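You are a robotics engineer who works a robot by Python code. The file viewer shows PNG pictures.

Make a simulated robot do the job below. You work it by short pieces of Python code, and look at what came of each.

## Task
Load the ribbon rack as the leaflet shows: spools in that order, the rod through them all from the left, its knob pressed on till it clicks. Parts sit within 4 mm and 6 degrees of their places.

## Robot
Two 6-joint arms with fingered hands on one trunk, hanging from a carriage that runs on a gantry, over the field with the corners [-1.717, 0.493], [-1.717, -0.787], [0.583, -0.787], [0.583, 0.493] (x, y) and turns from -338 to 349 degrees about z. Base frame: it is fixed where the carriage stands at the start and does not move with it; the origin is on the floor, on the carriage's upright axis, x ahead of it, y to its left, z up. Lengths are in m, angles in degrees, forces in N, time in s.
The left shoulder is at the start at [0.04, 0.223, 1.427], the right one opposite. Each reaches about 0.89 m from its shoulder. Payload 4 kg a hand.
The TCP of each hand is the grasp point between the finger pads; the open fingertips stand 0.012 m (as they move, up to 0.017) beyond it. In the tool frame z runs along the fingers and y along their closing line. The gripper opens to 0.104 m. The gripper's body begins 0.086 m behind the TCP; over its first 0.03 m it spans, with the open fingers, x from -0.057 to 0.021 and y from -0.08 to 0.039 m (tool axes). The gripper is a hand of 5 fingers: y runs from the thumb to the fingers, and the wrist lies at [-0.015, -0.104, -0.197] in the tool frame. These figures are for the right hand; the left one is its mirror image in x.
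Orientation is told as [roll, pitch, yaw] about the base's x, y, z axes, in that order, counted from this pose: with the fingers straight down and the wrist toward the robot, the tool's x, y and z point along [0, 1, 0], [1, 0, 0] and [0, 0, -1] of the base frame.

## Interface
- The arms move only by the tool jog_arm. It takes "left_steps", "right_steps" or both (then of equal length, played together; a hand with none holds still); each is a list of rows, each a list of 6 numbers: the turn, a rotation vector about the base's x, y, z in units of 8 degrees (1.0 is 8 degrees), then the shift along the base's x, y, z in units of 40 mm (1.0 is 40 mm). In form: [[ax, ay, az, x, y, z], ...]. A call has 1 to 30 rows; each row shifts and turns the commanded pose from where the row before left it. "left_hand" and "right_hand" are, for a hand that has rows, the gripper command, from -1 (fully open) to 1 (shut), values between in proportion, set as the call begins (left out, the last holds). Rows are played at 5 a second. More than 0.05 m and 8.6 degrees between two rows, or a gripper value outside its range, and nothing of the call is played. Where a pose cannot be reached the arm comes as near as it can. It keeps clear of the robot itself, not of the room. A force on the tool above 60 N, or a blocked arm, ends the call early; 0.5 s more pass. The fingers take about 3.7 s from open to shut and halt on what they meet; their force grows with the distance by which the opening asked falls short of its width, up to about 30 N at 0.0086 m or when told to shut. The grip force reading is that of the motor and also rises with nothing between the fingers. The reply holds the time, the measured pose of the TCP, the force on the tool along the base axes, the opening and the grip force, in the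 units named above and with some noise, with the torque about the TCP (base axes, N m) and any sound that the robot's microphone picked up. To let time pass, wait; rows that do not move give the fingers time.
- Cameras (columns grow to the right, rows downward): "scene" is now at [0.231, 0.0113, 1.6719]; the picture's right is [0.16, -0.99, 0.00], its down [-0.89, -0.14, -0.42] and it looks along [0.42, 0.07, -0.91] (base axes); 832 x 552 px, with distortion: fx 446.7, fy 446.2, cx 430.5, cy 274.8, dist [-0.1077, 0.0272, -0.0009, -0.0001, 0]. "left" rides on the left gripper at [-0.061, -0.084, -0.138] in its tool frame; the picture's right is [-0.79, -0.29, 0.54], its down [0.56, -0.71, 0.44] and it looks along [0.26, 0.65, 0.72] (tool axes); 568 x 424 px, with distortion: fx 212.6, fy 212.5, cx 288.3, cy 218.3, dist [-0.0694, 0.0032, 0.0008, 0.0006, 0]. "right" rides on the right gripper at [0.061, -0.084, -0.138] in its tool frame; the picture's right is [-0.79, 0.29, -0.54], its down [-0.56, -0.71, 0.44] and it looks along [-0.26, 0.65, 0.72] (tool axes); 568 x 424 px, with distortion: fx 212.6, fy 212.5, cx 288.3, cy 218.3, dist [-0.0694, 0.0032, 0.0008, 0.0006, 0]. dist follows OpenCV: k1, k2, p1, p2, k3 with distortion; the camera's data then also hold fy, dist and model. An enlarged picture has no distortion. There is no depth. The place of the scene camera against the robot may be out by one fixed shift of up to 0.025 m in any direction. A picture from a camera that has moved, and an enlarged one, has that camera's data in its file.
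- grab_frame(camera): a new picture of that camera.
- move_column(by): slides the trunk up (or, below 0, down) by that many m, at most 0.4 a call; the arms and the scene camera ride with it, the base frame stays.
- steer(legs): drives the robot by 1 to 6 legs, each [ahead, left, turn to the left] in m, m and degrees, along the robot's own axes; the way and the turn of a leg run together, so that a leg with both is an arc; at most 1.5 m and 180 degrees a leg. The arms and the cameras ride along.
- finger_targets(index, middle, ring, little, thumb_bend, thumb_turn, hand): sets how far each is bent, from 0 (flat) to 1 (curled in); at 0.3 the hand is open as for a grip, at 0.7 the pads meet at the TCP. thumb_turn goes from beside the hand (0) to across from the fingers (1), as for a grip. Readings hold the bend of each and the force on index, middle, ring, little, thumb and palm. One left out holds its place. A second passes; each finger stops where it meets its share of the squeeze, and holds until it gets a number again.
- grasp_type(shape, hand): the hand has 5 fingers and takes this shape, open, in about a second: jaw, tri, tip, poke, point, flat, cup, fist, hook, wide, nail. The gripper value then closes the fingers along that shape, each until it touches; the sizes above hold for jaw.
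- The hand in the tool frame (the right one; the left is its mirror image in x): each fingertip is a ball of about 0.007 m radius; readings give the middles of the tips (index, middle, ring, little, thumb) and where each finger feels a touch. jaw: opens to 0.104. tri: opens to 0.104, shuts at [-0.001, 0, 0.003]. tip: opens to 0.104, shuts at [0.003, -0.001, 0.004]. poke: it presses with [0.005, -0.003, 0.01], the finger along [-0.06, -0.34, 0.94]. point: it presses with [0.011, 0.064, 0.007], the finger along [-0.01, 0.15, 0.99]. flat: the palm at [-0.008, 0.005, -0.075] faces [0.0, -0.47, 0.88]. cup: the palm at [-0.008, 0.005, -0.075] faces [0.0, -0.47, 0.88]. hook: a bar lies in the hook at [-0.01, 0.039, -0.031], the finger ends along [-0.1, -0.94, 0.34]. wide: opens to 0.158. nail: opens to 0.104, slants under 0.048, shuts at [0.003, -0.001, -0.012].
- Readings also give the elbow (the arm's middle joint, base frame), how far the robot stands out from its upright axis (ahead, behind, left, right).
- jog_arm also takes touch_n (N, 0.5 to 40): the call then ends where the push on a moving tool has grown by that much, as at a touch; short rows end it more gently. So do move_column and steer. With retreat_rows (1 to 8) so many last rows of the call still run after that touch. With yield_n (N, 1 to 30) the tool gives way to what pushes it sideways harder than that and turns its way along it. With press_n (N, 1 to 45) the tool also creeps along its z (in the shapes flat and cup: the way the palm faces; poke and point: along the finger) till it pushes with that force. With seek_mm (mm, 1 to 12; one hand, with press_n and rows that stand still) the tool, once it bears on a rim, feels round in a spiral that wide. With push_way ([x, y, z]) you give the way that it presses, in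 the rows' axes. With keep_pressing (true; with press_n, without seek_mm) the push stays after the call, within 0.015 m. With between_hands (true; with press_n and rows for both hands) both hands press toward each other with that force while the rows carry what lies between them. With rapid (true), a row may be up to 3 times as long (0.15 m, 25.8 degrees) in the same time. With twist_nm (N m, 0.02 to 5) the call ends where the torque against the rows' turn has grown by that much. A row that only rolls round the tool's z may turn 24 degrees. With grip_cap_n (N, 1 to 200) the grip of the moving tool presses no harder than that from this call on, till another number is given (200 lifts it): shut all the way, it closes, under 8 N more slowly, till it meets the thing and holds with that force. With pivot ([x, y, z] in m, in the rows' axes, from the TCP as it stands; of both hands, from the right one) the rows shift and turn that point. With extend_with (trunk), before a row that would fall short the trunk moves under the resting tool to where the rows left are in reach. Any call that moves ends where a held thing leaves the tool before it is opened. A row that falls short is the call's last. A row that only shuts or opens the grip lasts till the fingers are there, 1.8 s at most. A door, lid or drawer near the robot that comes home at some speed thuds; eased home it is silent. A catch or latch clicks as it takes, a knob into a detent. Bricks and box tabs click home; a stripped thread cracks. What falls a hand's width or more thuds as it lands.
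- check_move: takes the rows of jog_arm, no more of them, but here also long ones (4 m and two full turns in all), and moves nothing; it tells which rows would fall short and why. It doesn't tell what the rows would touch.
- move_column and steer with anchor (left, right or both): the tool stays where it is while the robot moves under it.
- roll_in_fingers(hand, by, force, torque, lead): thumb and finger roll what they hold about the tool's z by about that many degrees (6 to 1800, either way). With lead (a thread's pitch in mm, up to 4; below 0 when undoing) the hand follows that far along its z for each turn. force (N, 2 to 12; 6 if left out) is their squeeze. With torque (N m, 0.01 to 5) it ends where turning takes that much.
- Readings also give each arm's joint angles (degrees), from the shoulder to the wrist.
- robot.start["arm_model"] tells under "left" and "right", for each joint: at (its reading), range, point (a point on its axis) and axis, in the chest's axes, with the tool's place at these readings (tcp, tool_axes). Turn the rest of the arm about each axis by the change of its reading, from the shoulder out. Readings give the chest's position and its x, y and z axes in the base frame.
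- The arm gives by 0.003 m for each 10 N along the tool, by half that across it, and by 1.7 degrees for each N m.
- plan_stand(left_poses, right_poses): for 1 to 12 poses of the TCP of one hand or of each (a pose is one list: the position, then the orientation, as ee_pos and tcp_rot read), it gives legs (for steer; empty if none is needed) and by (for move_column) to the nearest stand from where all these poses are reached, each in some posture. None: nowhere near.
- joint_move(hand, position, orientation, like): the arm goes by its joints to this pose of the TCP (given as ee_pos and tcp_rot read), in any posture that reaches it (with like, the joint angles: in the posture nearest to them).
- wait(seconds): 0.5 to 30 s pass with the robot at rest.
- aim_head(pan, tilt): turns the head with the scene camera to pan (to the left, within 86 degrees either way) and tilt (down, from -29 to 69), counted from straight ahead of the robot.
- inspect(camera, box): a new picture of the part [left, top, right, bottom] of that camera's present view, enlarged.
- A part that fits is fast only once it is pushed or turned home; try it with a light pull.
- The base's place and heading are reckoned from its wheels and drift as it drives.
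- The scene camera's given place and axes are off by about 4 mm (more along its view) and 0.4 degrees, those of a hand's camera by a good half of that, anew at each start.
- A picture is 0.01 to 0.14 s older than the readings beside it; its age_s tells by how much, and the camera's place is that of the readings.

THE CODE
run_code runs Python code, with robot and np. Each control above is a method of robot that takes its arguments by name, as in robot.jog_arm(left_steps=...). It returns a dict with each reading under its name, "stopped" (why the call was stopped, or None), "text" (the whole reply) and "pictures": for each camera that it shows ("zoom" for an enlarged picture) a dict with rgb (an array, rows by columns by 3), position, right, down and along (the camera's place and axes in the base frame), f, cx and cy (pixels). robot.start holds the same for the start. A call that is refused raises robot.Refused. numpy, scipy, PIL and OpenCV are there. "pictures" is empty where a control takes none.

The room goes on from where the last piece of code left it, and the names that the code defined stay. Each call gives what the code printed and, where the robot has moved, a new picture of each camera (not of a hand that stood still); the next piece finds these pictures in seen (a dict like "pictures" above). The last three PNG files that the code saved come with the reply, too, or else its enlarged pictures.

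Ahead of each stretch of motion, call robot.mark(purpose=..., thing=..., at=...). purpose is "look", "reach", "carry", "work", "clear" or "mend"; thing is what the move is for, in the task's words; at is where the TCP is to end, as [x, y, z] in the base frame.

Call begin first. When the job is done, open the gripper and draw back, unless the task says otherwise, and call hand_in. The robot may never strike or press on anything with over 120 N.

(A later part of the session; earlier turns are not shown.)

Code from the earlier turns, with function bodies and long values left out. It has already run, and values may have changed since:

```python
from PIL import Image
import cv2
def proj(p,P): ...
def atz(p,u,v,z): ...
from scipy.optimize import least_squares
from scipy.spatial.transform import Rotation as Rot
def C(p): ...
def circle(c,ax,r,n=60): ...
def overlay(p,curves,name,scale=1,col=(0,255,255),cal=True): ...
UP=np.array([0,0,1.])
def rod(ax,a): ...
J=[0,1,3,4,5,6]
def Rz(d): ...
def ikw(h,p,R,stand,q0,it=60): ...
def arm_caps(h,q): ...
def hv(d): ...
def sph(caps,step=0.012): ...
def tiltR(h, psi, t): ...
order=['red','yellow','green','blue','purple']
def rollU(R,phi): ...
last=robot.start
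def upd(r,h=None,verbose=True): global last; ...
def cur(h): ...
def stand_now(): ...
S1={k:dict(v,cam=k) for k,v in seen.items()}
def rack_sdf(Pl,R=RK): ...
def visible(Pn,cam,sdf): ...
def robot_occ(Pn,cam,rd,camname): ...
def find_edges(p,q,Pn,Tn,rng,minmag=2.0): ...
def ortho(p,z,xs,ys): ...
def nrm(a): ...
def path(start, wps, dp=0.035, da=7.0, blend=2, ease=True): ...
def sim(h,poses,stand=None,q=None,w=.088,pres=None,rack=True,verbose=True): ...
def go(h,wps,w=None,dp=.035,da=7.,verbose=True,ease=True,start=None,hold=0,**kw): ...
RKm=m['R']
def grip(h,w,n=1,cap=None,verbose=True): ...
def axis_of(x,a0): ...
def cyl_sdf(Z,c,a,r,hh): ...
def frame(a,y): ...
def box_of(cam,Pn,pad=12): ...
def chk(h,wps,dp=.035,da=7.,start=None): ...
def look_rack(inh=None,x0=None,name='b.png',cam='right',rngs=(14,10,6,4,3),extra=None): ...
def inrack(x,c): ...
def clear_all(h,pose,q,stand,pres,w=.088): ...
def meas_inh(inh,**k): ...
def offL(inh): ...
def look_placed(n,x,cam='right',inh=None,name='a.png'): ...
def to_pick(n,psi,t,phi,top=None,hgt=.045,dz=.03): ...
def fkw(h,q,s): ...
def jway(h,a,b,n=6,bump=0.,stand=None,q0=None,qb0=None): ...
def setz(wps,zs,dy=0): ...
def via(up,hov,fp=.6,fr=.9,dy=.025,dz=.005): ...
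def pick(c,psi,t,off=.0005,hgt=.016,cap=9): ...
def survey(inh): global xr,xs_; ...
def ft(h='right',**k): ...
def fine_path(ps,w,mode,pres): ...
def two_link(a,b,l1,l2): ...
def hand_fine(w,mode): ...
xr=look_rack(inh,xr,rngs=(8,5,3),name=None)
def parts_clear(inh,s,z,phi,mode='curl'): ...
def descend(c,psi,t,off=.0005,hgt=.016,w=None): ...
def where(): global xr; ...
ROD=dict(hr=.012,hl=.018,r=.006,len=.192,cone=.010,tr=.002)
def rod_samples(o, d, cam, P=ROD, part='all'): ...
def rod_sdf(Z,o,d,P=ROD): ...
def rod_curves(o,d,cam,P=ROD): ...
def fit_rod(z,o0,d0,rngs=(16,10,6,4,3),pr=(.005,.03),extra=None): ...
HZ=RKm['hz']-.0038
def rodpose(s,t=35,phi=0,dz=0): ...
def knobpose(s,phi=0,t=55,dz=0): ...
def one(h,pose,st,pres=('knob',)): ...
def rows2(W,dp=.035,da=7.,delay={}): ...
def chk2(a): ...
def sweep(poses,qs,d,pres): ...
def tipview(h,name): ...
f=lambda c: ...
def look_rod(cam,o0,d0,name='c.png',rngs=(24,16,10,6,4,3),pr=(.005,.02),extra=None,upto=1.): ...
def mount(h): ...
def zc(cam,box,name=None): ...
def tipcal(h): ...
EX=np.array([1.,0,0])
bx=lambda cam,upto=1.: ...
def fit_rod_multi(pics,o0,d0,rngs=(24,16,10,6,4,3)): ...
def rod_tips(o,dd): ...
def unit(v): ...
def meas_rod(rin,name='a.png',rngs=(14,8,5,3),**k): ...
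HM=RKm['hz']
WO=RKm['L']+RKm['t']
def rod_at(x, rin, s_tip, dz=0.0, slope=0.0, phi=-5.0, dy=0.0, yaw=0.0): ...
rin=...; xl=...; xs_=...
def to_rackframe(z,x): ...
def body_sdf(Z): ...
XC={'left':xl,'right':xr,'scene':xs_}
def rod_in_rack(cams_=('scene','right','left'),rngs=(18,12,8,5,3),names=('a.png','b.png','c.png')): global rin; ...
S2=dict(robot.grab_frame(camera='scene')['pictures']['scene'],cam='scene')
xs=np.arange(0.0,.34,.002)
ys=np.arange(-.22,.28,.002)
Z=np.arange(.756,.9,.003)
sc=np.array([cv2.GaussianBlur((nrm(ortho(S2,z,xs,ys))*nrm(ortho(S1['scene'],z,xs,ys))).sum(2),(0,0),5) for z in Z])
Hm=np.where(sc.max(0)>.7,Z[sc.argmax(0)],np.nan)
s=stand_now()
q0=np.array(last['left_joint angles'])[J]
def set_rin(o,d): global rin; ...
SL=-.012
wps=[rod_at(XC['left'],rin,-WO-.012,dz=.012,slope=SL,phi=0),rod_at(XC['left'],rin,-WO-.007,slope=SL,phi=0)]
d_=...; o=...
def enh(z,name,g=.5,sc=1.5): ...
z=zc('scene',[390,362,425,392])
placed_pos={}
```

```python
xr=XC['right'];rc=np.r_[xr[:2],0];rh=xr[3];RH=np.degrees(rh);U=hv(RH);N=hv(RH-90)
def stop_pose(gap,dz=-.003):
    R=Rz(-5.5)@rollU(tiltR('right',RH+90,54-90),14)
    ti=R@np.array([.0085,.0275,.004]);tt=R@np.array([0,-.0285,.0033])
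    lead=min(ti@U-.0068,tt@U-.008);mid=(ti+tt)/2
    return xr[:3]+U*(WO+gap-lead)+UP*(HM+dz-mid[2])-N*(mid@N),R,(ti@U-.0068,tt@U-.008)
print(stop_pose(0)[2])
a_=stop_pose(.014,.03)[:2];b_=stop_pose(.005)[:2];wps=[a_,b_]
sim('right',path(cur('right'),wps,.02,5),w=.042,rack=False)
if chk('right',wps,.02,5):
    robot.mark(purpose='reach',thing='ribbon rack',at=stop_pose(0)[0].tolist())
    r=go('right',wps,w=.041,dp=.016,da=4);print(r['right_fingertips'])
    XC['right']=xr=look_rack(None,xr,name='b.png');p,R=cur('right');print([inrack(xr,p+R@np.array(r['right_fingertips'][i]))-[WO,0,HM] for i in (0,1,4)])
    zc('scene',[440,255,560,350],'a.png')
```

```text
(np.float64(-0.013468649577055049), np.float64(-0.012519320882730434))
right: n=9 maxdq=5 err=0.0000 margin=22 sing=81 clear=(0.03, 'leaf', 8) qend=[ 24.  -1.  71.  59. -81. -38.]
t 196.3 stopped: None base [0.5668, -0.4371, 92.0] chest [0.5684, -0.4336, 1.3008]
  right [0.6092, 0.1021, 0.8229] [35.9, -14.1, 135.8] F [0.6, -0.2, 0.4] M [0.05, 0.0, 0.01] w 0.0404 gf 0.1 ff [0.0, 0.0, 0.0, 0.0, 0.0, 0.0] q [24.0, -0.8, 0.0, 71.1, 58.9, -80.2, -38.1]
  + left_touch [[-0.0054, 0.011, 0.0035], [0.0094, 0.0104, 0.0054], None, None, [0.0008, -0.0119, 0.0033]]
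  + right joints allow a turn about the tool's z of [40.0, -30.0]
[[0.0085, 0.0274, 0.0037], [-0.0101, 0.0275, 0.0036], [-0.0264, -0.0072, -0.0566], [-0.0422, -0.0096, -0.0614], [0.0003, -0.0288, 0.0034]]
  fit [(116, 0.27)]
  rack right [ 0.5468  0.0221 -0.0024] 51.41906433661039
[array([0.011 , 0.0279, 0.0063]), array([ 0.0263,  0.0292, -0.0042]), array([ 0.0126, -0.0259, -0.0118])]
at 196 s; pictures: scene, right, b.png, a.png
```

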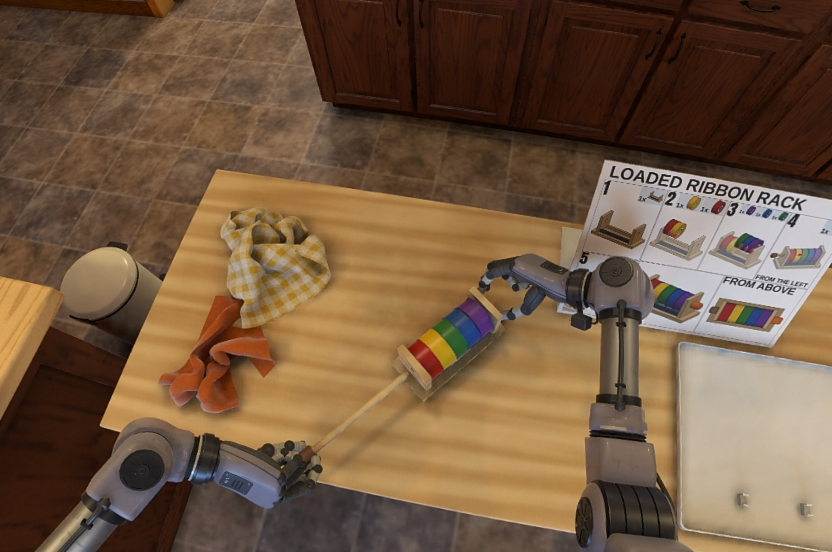

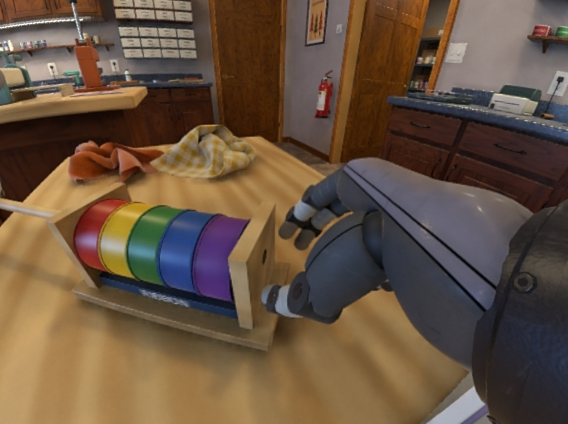

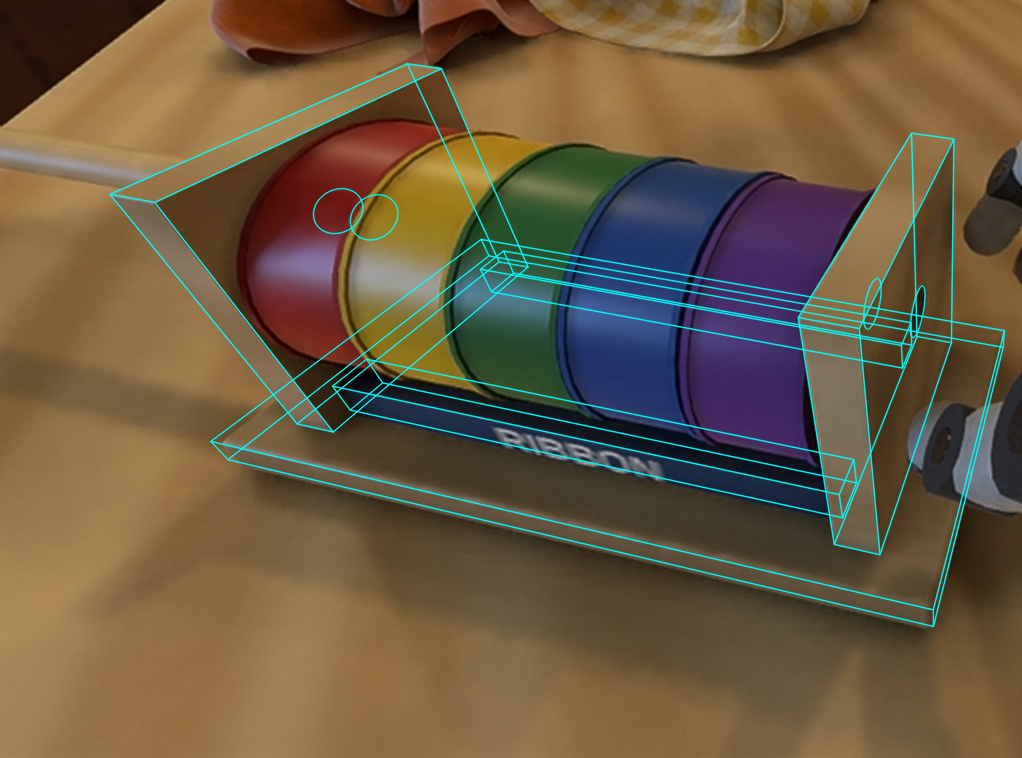

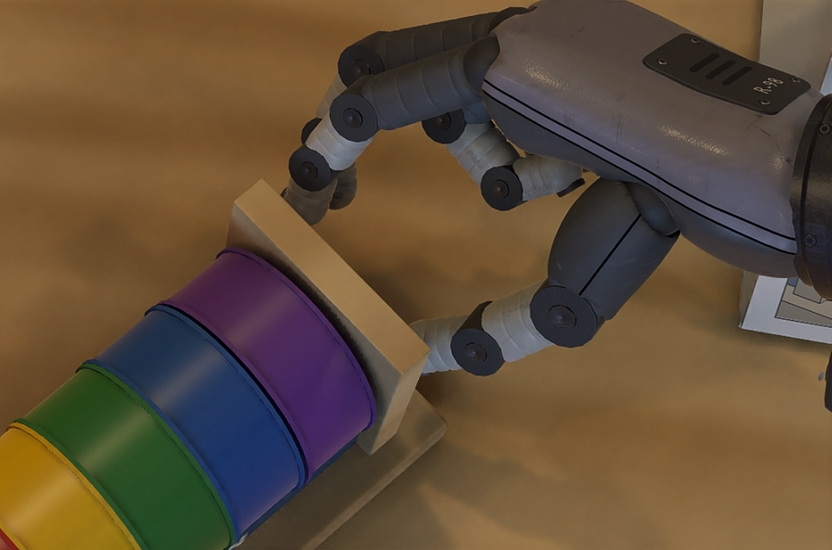

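```python
p,R=cur('right');r=go('right',[(p-U*.0045,R)],dp=.002,touch_n=1.8)
pL,RL=cur('left');B=-N
robot.mark(purpose='work',thing='rod',at=(pL+U*.199).tolist())
# head path relative to now: (advance, toward the back, up)
def Lp(adv,dy,dz): return (pL+U*adv+B*dy+UP*dz,RL)
r=go('left',[Lp(.007,.001,-.0007),Lp(.04,.001,-.0014)],dp=.004,touch_n=3.5)
o,d_=rod_in_rack(('scene','left'))
```

```text
t 197.4 stopped: None base [0.5668, -0.4371, 92.0] chest [0.5684, -0.4336, 1.3008]
  right [0.6091, 0.098, 0.8236] [35.9, -14.0, 135.7] F [1.0, -0.9, -0.9] M [-0.01, -0.02, 0.0] w 0.0404 gf 0.0 ff [0.0, 0.0, 0.0, 0.0, 0.1, 0.0] q [23.4, -1.0, 0.0, 72.3, 58.5, -80.4, -37.5]
  + left_touch [[-0.0075, 0.0115, 0.0028], [0.0073, 0.0094, 0.0064], None, None, [0.0004, -0.0119, 0.002]]
  + right joints allow a turn about the tool's z of [40.0, -30.0]
t 200.2 stopped: None base [0.5668, -0.4371, 92.0] chest [0.5684, -0.4337, 1.3008]
  left [0.3842, -0.1796, 0.8272] [46.3, 0.3, -39.4] F [0.1, -0.5, 0.4] M [0.03, 0.03, -0.06] w 0.0181 gf 13.8 ff [4.3, 9.4, 0.0, 0.0, 13.3, 0.0] q [-30.0, 28.8, 0.0, 128.9, 78.4, -76.3, -134.6]
  + left_touch [[-0.0059, 0.0113, 0.0026], [0.0071, 0.0101, 0.0055], None, None, [-0.0002, -0.0119, 0.0036]]
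  + left joints allow a turn about the tool's z of [40.0, -120.0]
  fit [(110, 0.24)]
  rack scene [ 0.5427  0.0215 -0.0001] 51.52969664249024
  fit [(87, 0.57)]
  rack left [ 0.5418  0.0194 -0.0037] 51.488112833059795
  rodfit [(94, 0.26), (46, 0.5)]
  predicted head [-160.4213    0.7463    1.8088] tip [32.5576 -0.4748 -0.764 ]
  measured  head [-159.1228    0.7406    1.113 ] tip [33.861   0.4211 -1.3711] dir [ 0.9999 -0.0017 -0.0129]
at 200 s; pictures: scene, right, left, a.png, b.png
```

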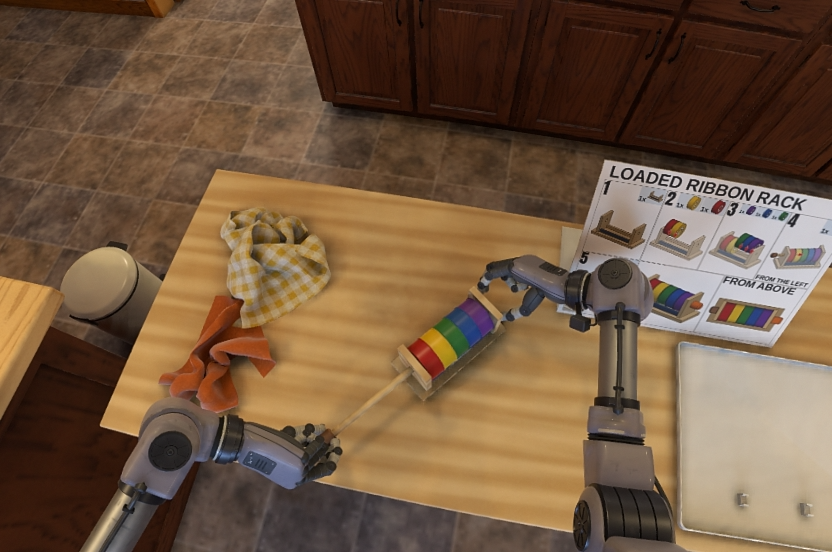

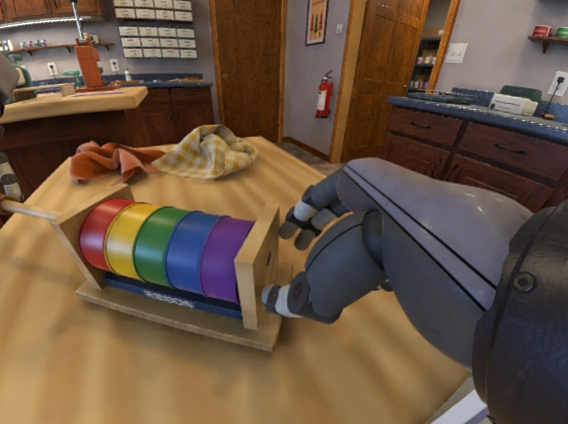

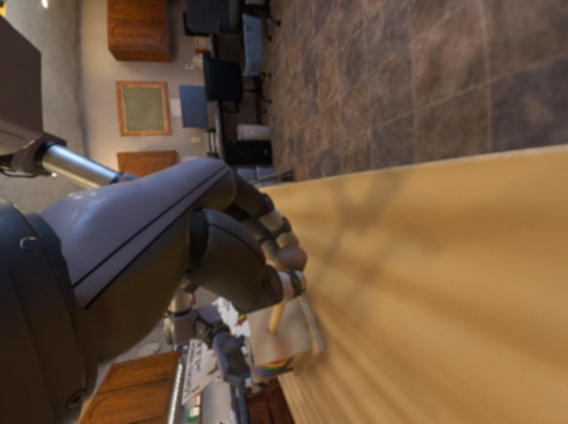

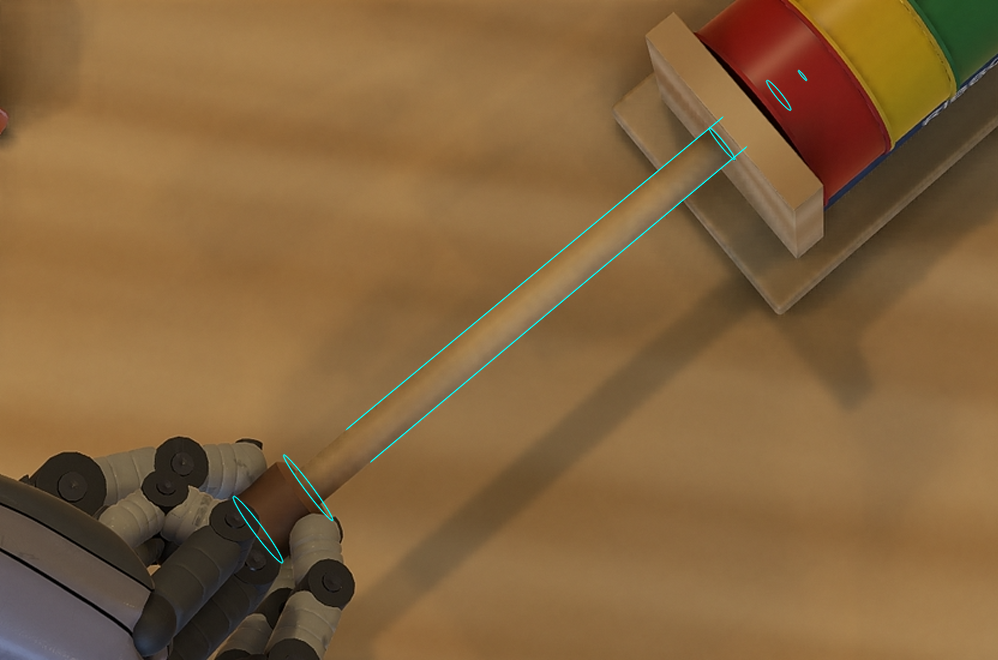

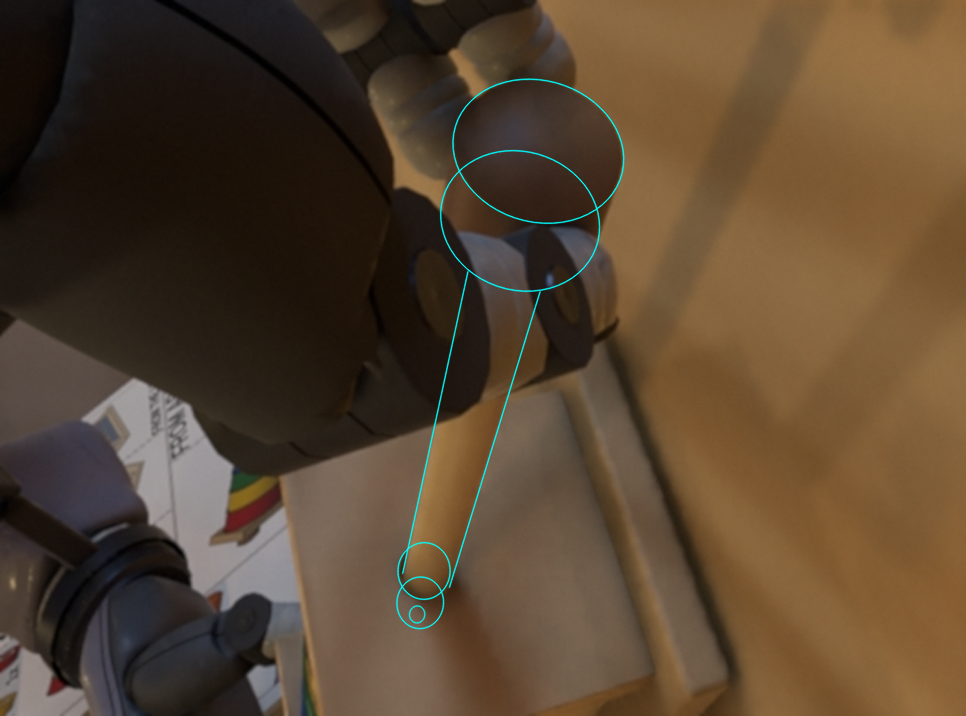

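```python
print(last['left_fingertips'])
p,R=cur('left');r=go('left',[(p+U*.115-B*.0007-UP*.0014,R)],dp=.006,touch_n=5.);print(r['left_fingertips'],r['right_force'],r['right_finger forces'])
o,d_=rod_in_rack(('scene','left'));zc('right',[50,170,300,360],'c.png');
```

```text
[[-0.0071, 0.0164, 0.0037], [0.0101, 0.015, 0.0033], [0.0272, -0.0042, -0.0656], [0.0438, -0.007, -0.0708], [0.0001, -0.0177, 0.0024]]
t 205.5 stopped: stopped in row 21 (left hand): the force on the tool changed by as much as was asked; the commanded pose now lies on the row's line, as far along as the tool got base [0.5668, -0.4371, 92.0] chest [0.5686, -0.4334, 1.3008]
  left [0.4512, -0.0942, 0.8243] [46.4, 0.1, -39.5] F [0.6, 0.6, 2.4] M [-0.04, -0.04, -0.02] w 0.0174 gf 13.6 ff [4.5, 9.1, 0.0, 0.0, 13.0, 0.0] q [-13.2, 3.8, 0.0, 120.4, 60.5, -95.8, -133.6]
  + left_touch [[-0.0057, 0.0108, 0.0021], [0.0081, 0.01, 0.006], None, None, [0.0008, -0.012, 0.003]]
  + left joints allow a turn about the tool's z of [30.0, -120.0]
  + stopped in row 21 (left hand) the force on the tool changed by as much as was asked; the commanded pose now lies on the row's line, as far along as the tool got
[[-0.0071, 0.0164, 0.0037], [0.0101, 0.015, 0.0033], [0.0272, -0.0042, -0.0656], [0.0438, -0.007, -0.0708], [0.0005, -0.0177, 0.0032]] [0.4, -0.6, -0.2] [0.0, 0.0, 0.0, 0.1, 0.0, 0.0]
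  fit [(110, 0.23)]
  rack scene [ 0.5426  0.0215 -0.0002] 51.51549024264438
  fit [(61, 0.41)]
  rack left [ 0.5415  0.0199 -0.0047] 51.21459296038305
  rodfit [(49, 0.53), (43, 0.88)]
  predicted head [-52.1386   0.3237  -0.0705] tip [140.8473  -0.3226  -2.3126]
  measured  head [-51.5055   0.5612  -0.1018] tip [141.4909  -0.2202  -0.9939] dir [ 1.     -0.004  -0.0046]
at 206 s; pictures: scene, left, a.png, b.png, c.png
```

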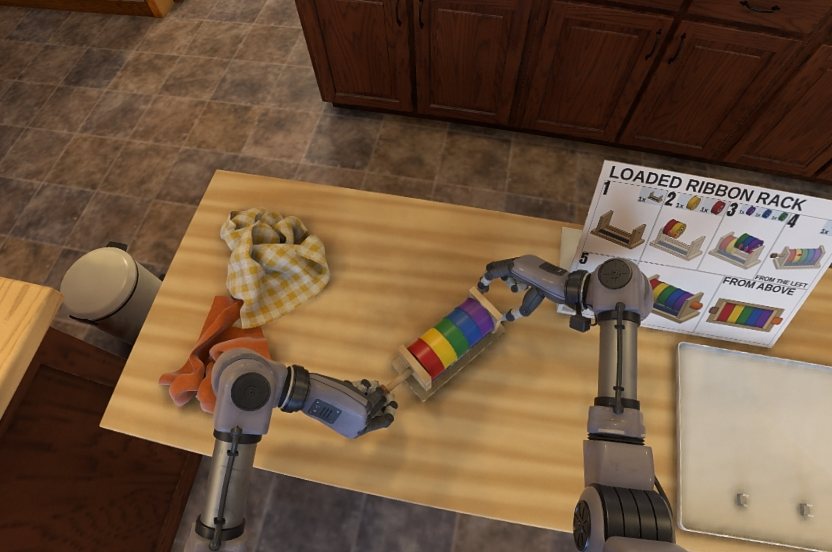

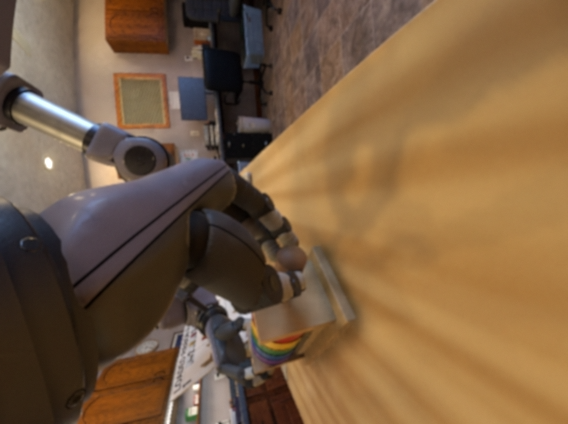

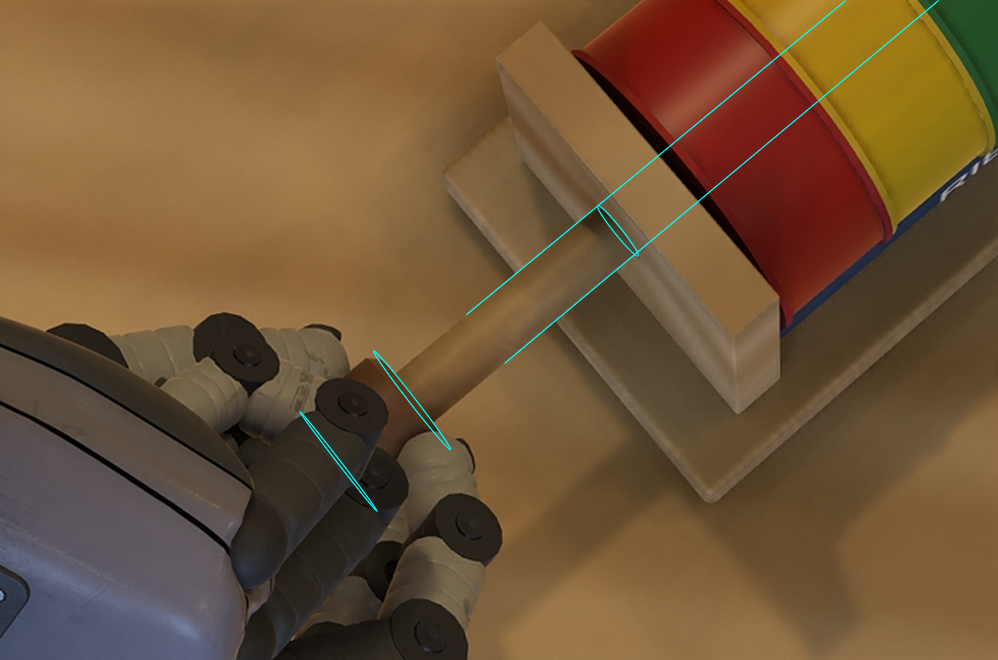

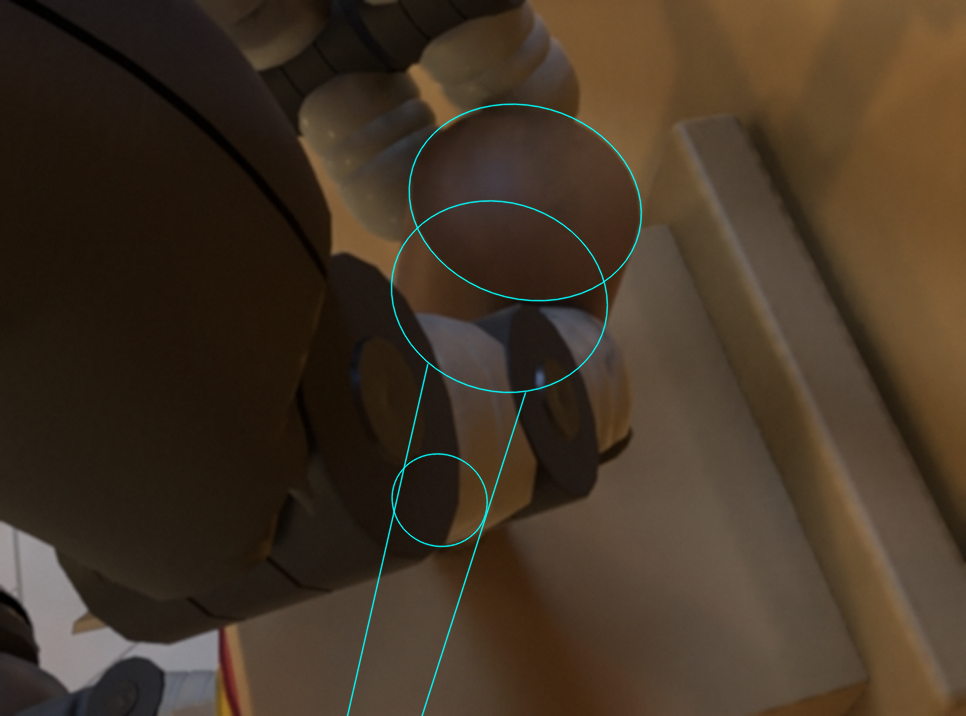

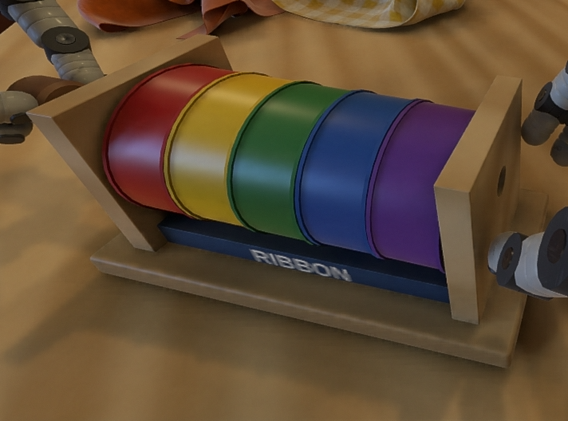

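```python
p,R=cur('left');r=go('left',[(p+U*.048,R)],dp=.004,touch_n=9.,grip_cap_n=18);print(r['left_fingertips'],r['right_force'],r['right_finger forces'],(cur('left')[0]-p)@U)
zc('scene',[360,270,530,420],'a.png');zc('right',[200,190,330,330],'c.png');zc('left',[245,215,335,310],'b.png');
```

```text
t 208.8 stopped: None base [0.5668, -0.4371, 92.0] chest [0.5682, -0.4338, 1.3008]
  left [0.4805, -0.059, 0.8242] [46.3, 0.2, -39.6] F [-0.8, -2.4, 0.9] M [0.01, -0.02, -0.07] w 0.0183 gf 18.0 ff [6.7, 11.6, 0.0, 0.0, 17.5, 0.0] q [-6.9, -3.9, 0.0, 114.6, 53.4, -99.2, -135.1]
  + left_touch [[-0.0064, 0.0116, 0.0034], [0.0082, 0.0114, 0.0064], None, None, [-0.0003, -0.0127, 0.0034]]
  + left joints allow a turn about the tool's z of [10.0, -110.0]
[[-0.0071, 0.0164, 0.0037], [0.0101, 0.015, 0.0033], [0.0272, -0.0042, -0.0656], [0.0438, -0.007, -0.0708], [0.0001, -0.0169, 0.0023]] [0.6, -0.4, -0.6] [0.3, 0.0, 0.0, 0.1, 0.0, 0.1] 0.04578730713614179
at 209 s; pictures: scene, left, a.png, c.png, b.png
```

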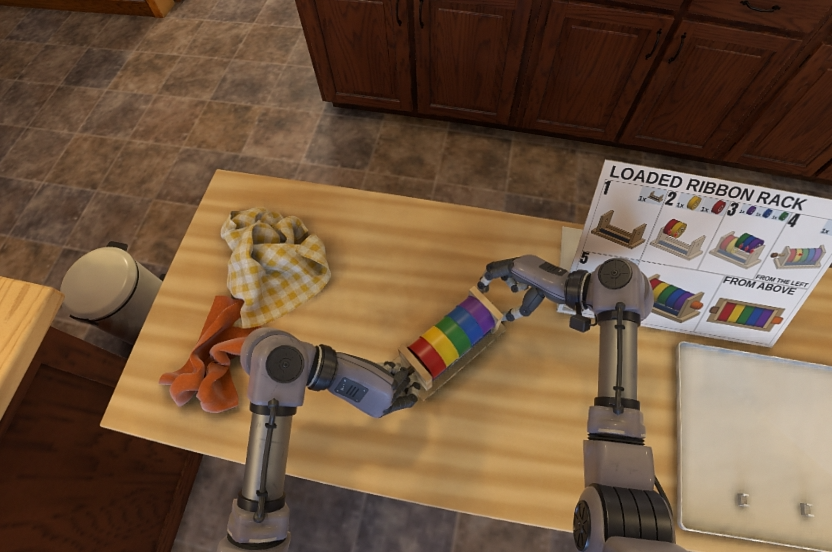

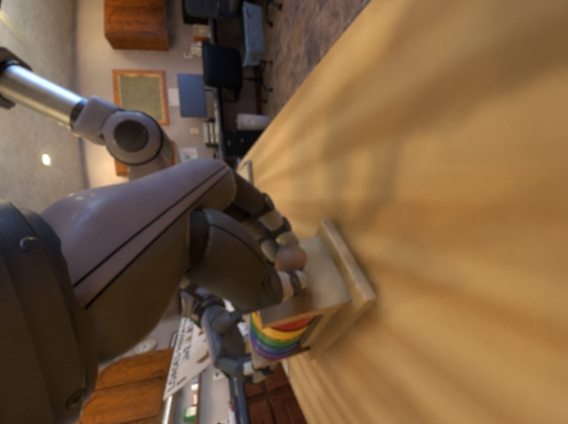

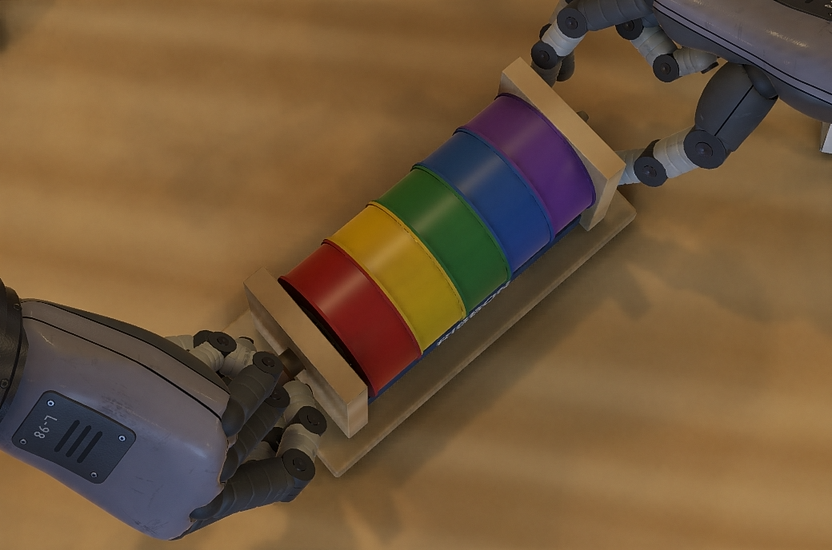

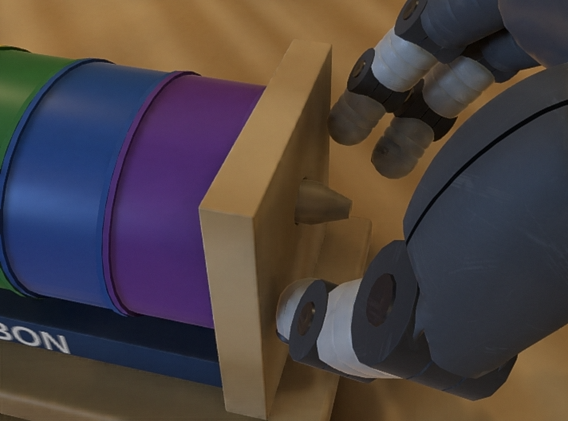

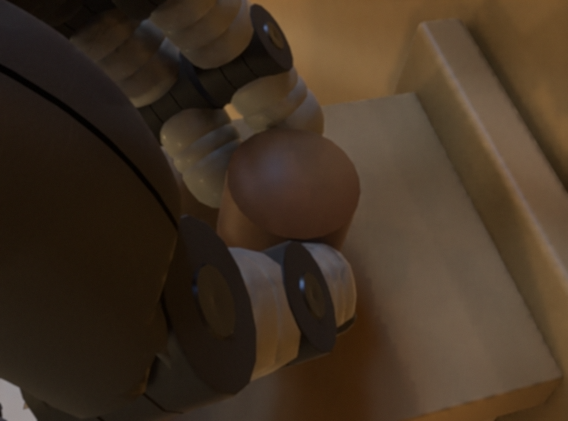

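```python
def poke_pose(h,pt,dirv,phi,pitch=0):
    # finger along dirv (pitched down); wrist to the back (left hand) or front (right hand), raised by phi
    s=-1 if h=='left' else 1;f=unit([s*-.06,-.34,.94]);tp=np.array([s*.005,-.003,.01])
    y=(-N*s)*np.cos(np.radians(phi))-UP*np.sin(np.radians(phi));d=dirv*np.cos(np.radians(pitch))-UP*np.sin(np.radians(pitch))
    R=frame(d,y)@frame(f,np.array([0,1.,0])).T;return pt-R@tp,R
xl=XC['left']=look_rack(None,XC['left'],cam='left',name=None,rngs=(14,9,5,3))
p,R=cur('left');rin0=np.array([.0068,.0001,.0112]);ho=p+R@rin0;print('head front',ho,inrack(xl,ho)-[-WO,0,HM])
s=stand_now();HE=ho-U*.022
for phi in (20,30,40,50):
    for pitch in (0,10):
        P_=poke_pose('left',HE+U*.01,U,phi,pitch);q,e=ikw('left',*P_,s,np.array(last['left_joint angles'])[J])
        print('L',phi,pitch,q.round(0),round(e,4),clear_all('left',P_,q,s,[],.02),np.degrees(Rot.from_matrix(P_[1]@R.T).magnitude()).round(),chk('left',[P_]))
for phi in (20,35,50,70,90):
    for pitch in (0,15):
        P_=poke_pose('right',rc+U*(WO+.034)+UP*HZ,-U,phi,pitch);q,e=ikw('right',*P_,s,np.array(last['right_joint angles'])[J])
        print('R',phi,pitch,q.round(0),round(e,4),clear_all('right',P_,q,s,[],.02))
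```

```text
fit [(50, 0.3)]
  rack left [ 0.5444  0.0218 -0.004 ] 51.17758377395154
head front [ 0.4887 -0.0492  0.8214] [-0.0062 -0.0011 -0.0022]
CHECK: left hand would fall short: row 7, 8 (row 7: joint 6 at its end (1 is at the shoulder); short by 0.002 m and 6.0 degrees; another posture of the arm reaches the last pose; with extend_with the robot looks for a place from which the rows are in reach)
left fingertips at the last pose, as now bent (base frame): [[0.485, -0.076, 0.814], [0.488, -0.078, 0.831], [0.429, -0.104, 0.865], [0.428, -0.107, 0.881], [0.469, -0.051, 0.832]]
L 20 0 [  -7.    8.  104.   79.  -95. -172.] 0.0505 arm:cloth-12 cam:cloth-39 hand:rack-3 45.0 False
L 20 10 [  -5.    6.  106.   72. -101. -172.] 0.0003 arm:cloth14 cam:cloth-32 hand:rack-5 37.0 True
CHECK: left hand would fall short: row 7, 8 (row 7: joint 6 at its end (1 is at the shoulder); short by 0.002 m and 7.0 degrees; another posture of the arm reaches the last pose; with extend_with the robot looks for a place from which the rows are in reach)
left fingertips at the last pose, as now bent (base frame): [[0.484, -0.075, 0.812], [0.489, -0.079, 0.827], [0.435, -0.109, 0.866], [0.437, -0.114, 0.882], [0.471, -0.053, 0.834]]
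L 30 0 [  -9.    5.  110.   68.  -96. -172.] 0.0624 arm:cloth12 cam:cloth-28 hand:rack-3 48.0 False
CHECK: left hand would fall short: row 7 (row 7: joint 6 at its end (1 is at the shoulder); short by 0.001 m and 4.0 degrees; another posture of the arm reaches the last pose; with extend_with the robot looks for a place from which the rows are in reach)
left fingertips at the last pose, as now bent (base frame): [[0.483, -0.077, 0.814], [0.49, -0.078, 0.83], [0.44, -0.102, 0.877], [0.443, -0.105, 0.894], [0.472, -0.051, 0.834]]
L 30 10 [  -6.    1.  111.   60. -104. -172.] 0.0196 arm:cloth35 cam:cloth-11 hand:rack-6 42.0 False
CHECK: left hand would fall short: row 7, 8, 9 (row 7: joint 6 at its end (1 is at the shoulder); short by 0.002 m and 7.0 degrees; another posture of the arm reaches the last pose; with extend_with the robot looks for a place from which the rows are in reach)
left fingertips at the last pose, as now bent (base frame): [[0.482, -0.074, 0.81], [0.49, -0.079, 0.824], [0.441, -0.114, 0.866], [0.445, -0.121, 0.881], [0.473, -0.054, 0.835]]
L 40 0 [ -11.   -0.  115.   55.  -97. -172.] 0.0836 arm:cloth30 cam:cloth-7 hand:rack-3 54.0 False
CHECK: left hand would fall short: row 7, 8 (row 7: joint 6 at its end (1 is at the shoulder); short by 0.002 m and 7.0 degrees; another posture of the arm reaches the last pose; with extend_with the robot looks for a place from which the rows are in reach)
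left fingertips at the last pose, as now bent (base frame): [[0.481, -0.076, 0.812], [0.491, -0.079, 0.826], [0.446, -0.107, 0.877], [0.452, -0.111, 0.893], [0.474, -0.052, 0.835]]
L 40 10 [  -7.   -5.  115.   46. -107. -172.] 0.051 arm:cloth53 cam:cloth12 hand:rack-6 48.0 False
CHECK: left hand would fall short: row 7, 8, 9, 10 (row 7: joint 6 at its end (1 is at the shoulder); short by 0.003 m and 7.0 degrees; another posture of the arm reaches the last pose; with extend_with the robot looks for a place from which the rows are in reach)
left fingertips at the last pose, as now bent (base frame): [[0.48, -0.073, 0.808], [0.49, -0.079, 0.82], [0.447, -0.119, 0.865], [0.453, -0.127, 0.878], [0.475, -0.056, 0.837]]
L 50 0 [ -13.   -7.  119.   41.  -98. -172.] 0.1171 arm:cloth48 cam:cloth15 hand:rack-3 60.0 False
CHECK: left hand would fall short: row 7, 8, 9 (row 7: joint 6 at its end (1 is at the shoulder); short by 0.002 m and 7.0 degrees; another posture of the arm reaches the last pose; with extend_with the robot looks for a place from which the rows are in reach)
left fingertips at the last pose, as now bent (base frame): [[0.48, -0.075, 0.811], [0.491, -0.08, 0.823], [0.452, -0.112, 0.876], [0.46, -0.118, 0.89], [0.477, -0.054, 0.837]]
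L 50 10 [  -9.  -13.  118.   30. -108. -172.] 0.0965 arm:cloth71 cam:cloth35 hand:rack-6 55.0 False
R 20 0 [ 39.   6.  32.  82. -84.  -5.] 0.024 arm:leaf3 cam:leaf40 hand:leaf-21
R 20 15 [ 37.   5.  40.  74. -79. -11.] 0.0 arm:leaf-1 cam:leaf71 hand:leaf-16
R 35 0 [ 47.   4.  21.  68. -81.   2.] 0.002 arm:leaf-8 cam:leaf38 hand:leaf-16
R 35 15 [ 31.   2.  57.  58. -81.  11.] 0.0 arm:leaf15 cam:leaf73 hand:leaf-9
R 50 0 [ 42.   1.  37.  53. -87.  23.] 0.0 arm:leaf-4 cam:leaf30 hand:leaf-11
R 50 15 [ 31.  -1.  62.  42. -86.  26.] 0.0 arm:leaf26 cam:leaf71 hand:leaf-3
R 70 0 [ 49.  -3.  30.  36. -91.  36.] 0.0 arm:leaf-6 cam:leaf27 hand:leaf-5
R 70 15 [ 35.  -7.  59.  23. -94.  40.] 0.0 arm:leaf30 cam:leaf74 hand:leaf3
R 90 0 [ 63.  -7.   4.  22. -88.  46.] 0.0189 arm:leaf-2 cam:leaf55 hand:leaf-7
R 90 15 [ 44. -11.  45.   7. -98.  52.] 0.0 arm:leaf26 cam:leaf87 hand:rack7
at 209 s; pictures: scene, 499_zoom.png
```

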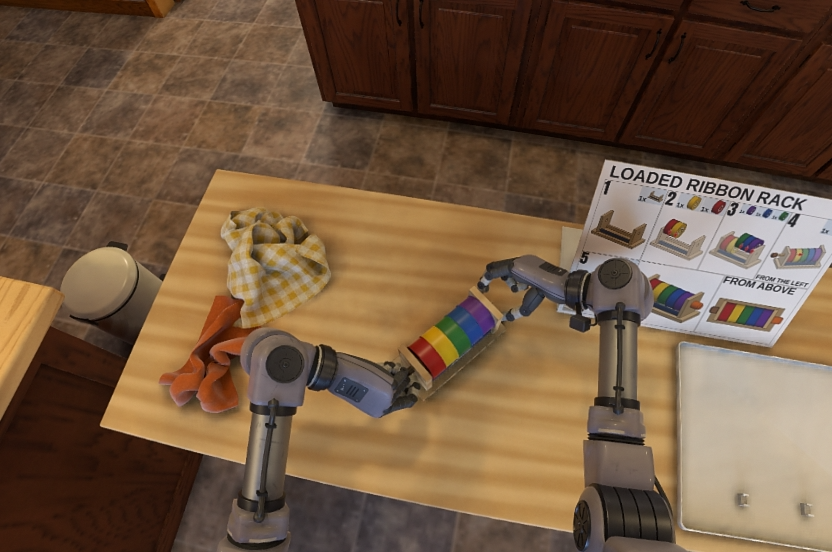

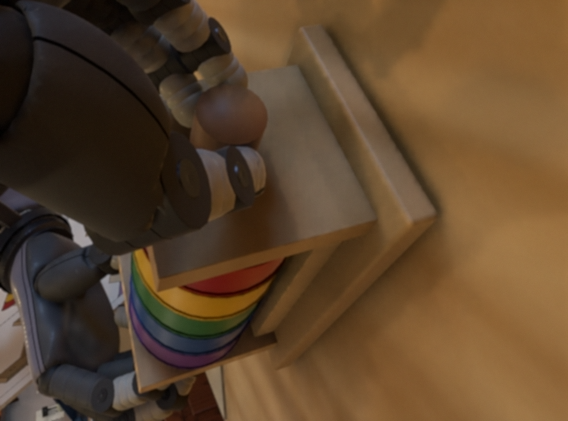

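```python
PK=dict(phi=13,pitch=16)
p,R=cur('left');pre=poke_pose('left',HE-U*.016,U,**PK);fin=poke_pose('left',HE+U*.014,U,**PK);wps=[(p-U*.03+UP*.003,R),pre]
q=sim('left',path((p,R),wps+[fin],.012,6),w=.04,rack=False);print('cam',pre[0]+pre[1]@mount('left')[0])
if chk('left',wps+[fin],.012,6):
    robot.mark(purpose='work',thing='rod',at=fin[0].tolist())
    r=grip('left',.04,verbose=False);print(r['left_grip_width'],r['left_finger forces'])
    r=go('left',wps,dp=.012,da=6)
    r=upd(robot.grasp_type(shape='poke',hand='left'),'left');print(r['left_fingertips'],r['left_bend'])
    zc('scene',[330,320,450,430],'a.png');zc('left',[225,195,365,330],'b.png')
```

```text
left: n=12 maxdq=5 err=0.0001 margin=9 sing=97 clear=(-0.038, 'cloth', 9) qend=[  -2.    6.  103.   76. -103. -163.]
cam [ 0.288  -0.0854  0.836 ]
0.0399 [0.0, 0.0, 0.0, 0.0, 0.1, 0.0]
t 212.6 stopped: None base [0.5668, -0.4371, 92.0] chest [0.5683, -0.4336, 1.3008]
  left [0.4593, -0.0859, 0.8302] [67.2, 5.7, -61.2] F [-0.5, -0.1, -0.1] M [0.03, 0.02, -0.02] w 0.0398 gf 0.0 ff [0.1, 0.0, 0.1, 0.0, 0.1, 0.0] q [-5.7, 10.5, 0.0, 106.4, 80.3, -100.9, -163.6]
  + left joints allow a turn about the tool's z of [10.0, -160.0]
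t 214.2 stopped: None base [0.5668, -0.4371, 92.0] chest [0.5683, -0.4336, 1.3008]
  left [0.4593, -0.0857, 0.8302] [67.1, 5.7, -61.0] F [0.1, 0.6, 0.8] M [0.0, -0.01, 0.03] w 0.0 gf 0.1 ff [0.1, 0.0, 0.0, 0.0, 0.1, 0.1] q [-5.7, 10.4, 0.0, 106.4, 80.3, -100.9, -163.4]
[[-0.0049, -0.0043, 0.0018], [0.0099, -0.004, -0.0416], [0.0258, -0.0067, -0.0497], [0.0414, -0.0092, -0.0561], [-0.0149, 0.0041, -0.0342]] [0.72, 0.9, 0.92, 0.92, 1.0, 0.88]
at 214 s; pictures: scene, left, a.png, b.png
```

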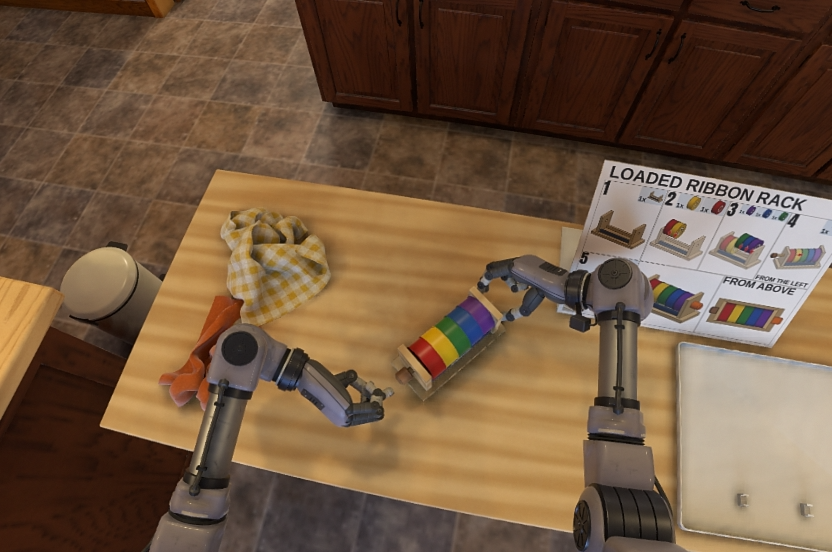

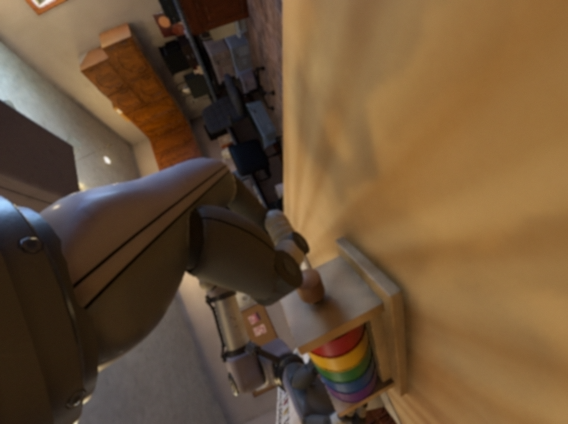

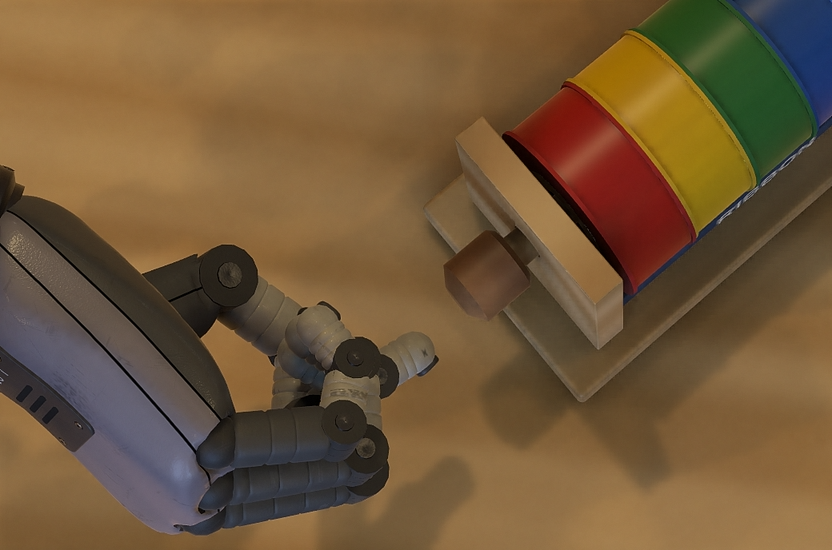

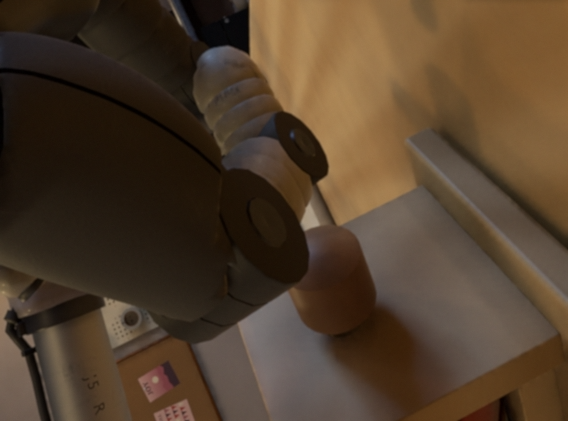

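```python
xl=XC['left']=look_rack(None,XC['left'],cam='left',name='c.png',rngs=(14,9,5,3))
p,R=cur('left');ti=inrack(xl,p+R@np.array(last['left_fingertips'][0]))-[-WO,0,HM];print('index',ti)
z=zc('scene',[330,320,450,430]);zz=HM+ti[2]+XC['scene'][2];print('scene says',inrack(XC['scene'],atz(C(z),413,354,zz))-[-WO,0,HM],inrack(XC['scene'],atz(C(z),456,298,HM))-[-WO,0,HM])
corr_=-B*ti[1]-UP*(ti[2]+.0005)
if np.linalg.norm(corr_)<.006:
    r=go('left',[(p+corr_+U*.013,R),(p+corr_+U*(-ti[0]-.027),R)],dp=.004,touch_n=7.);print(r['right_finger forces'],r['left_fingertips'][0],(cur('left')[0]-p)@U)
    zc('scene',[360,270,530,420],'a.png');zc('right',[200,190,330,330],'b.png')
```

```text
fit [(70, 0.37)]
  rack left [ 0.5423  0.0197 -0.0049] 51.131895950344536
index [-0.0485  0.003   0.0027]
scene says [-0.0521 -0.0048  0.0027] [-0.0298  0.0007  0.0002]
t 216.1 stopped: None base [0.5668, -0.4371, 92.0] chest [0.5682, -0.4337, 1.3008]
  left [0.4755, -0.0692, 0.8273] [67.1, 5.7, -61.0] F [0.2, -0.6, -0.5] M [-0.03, 0.0, 0.02] w 0.0 gf 0.1 ff [1.4, 0.0, 0.0, 0.0, 0.0, 0.0] q [-3.1, 6.8, 0.0, 103.8, 76.8, -102.2, -163.8]
  + left_touch [[-0.0049, -0.002, 0.0079], None, None, None, None]
  + left joints allow a turn about the tool's z of [10.0, -170.0]
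[0.1, 0.1, 0.0, 0.0, 0.0, 0.0] [-0.0053, 0.0008, 0.0038] 0.022997350156314354
at 216 s; pictures: scene, left, c.png, a.png, b.png
```

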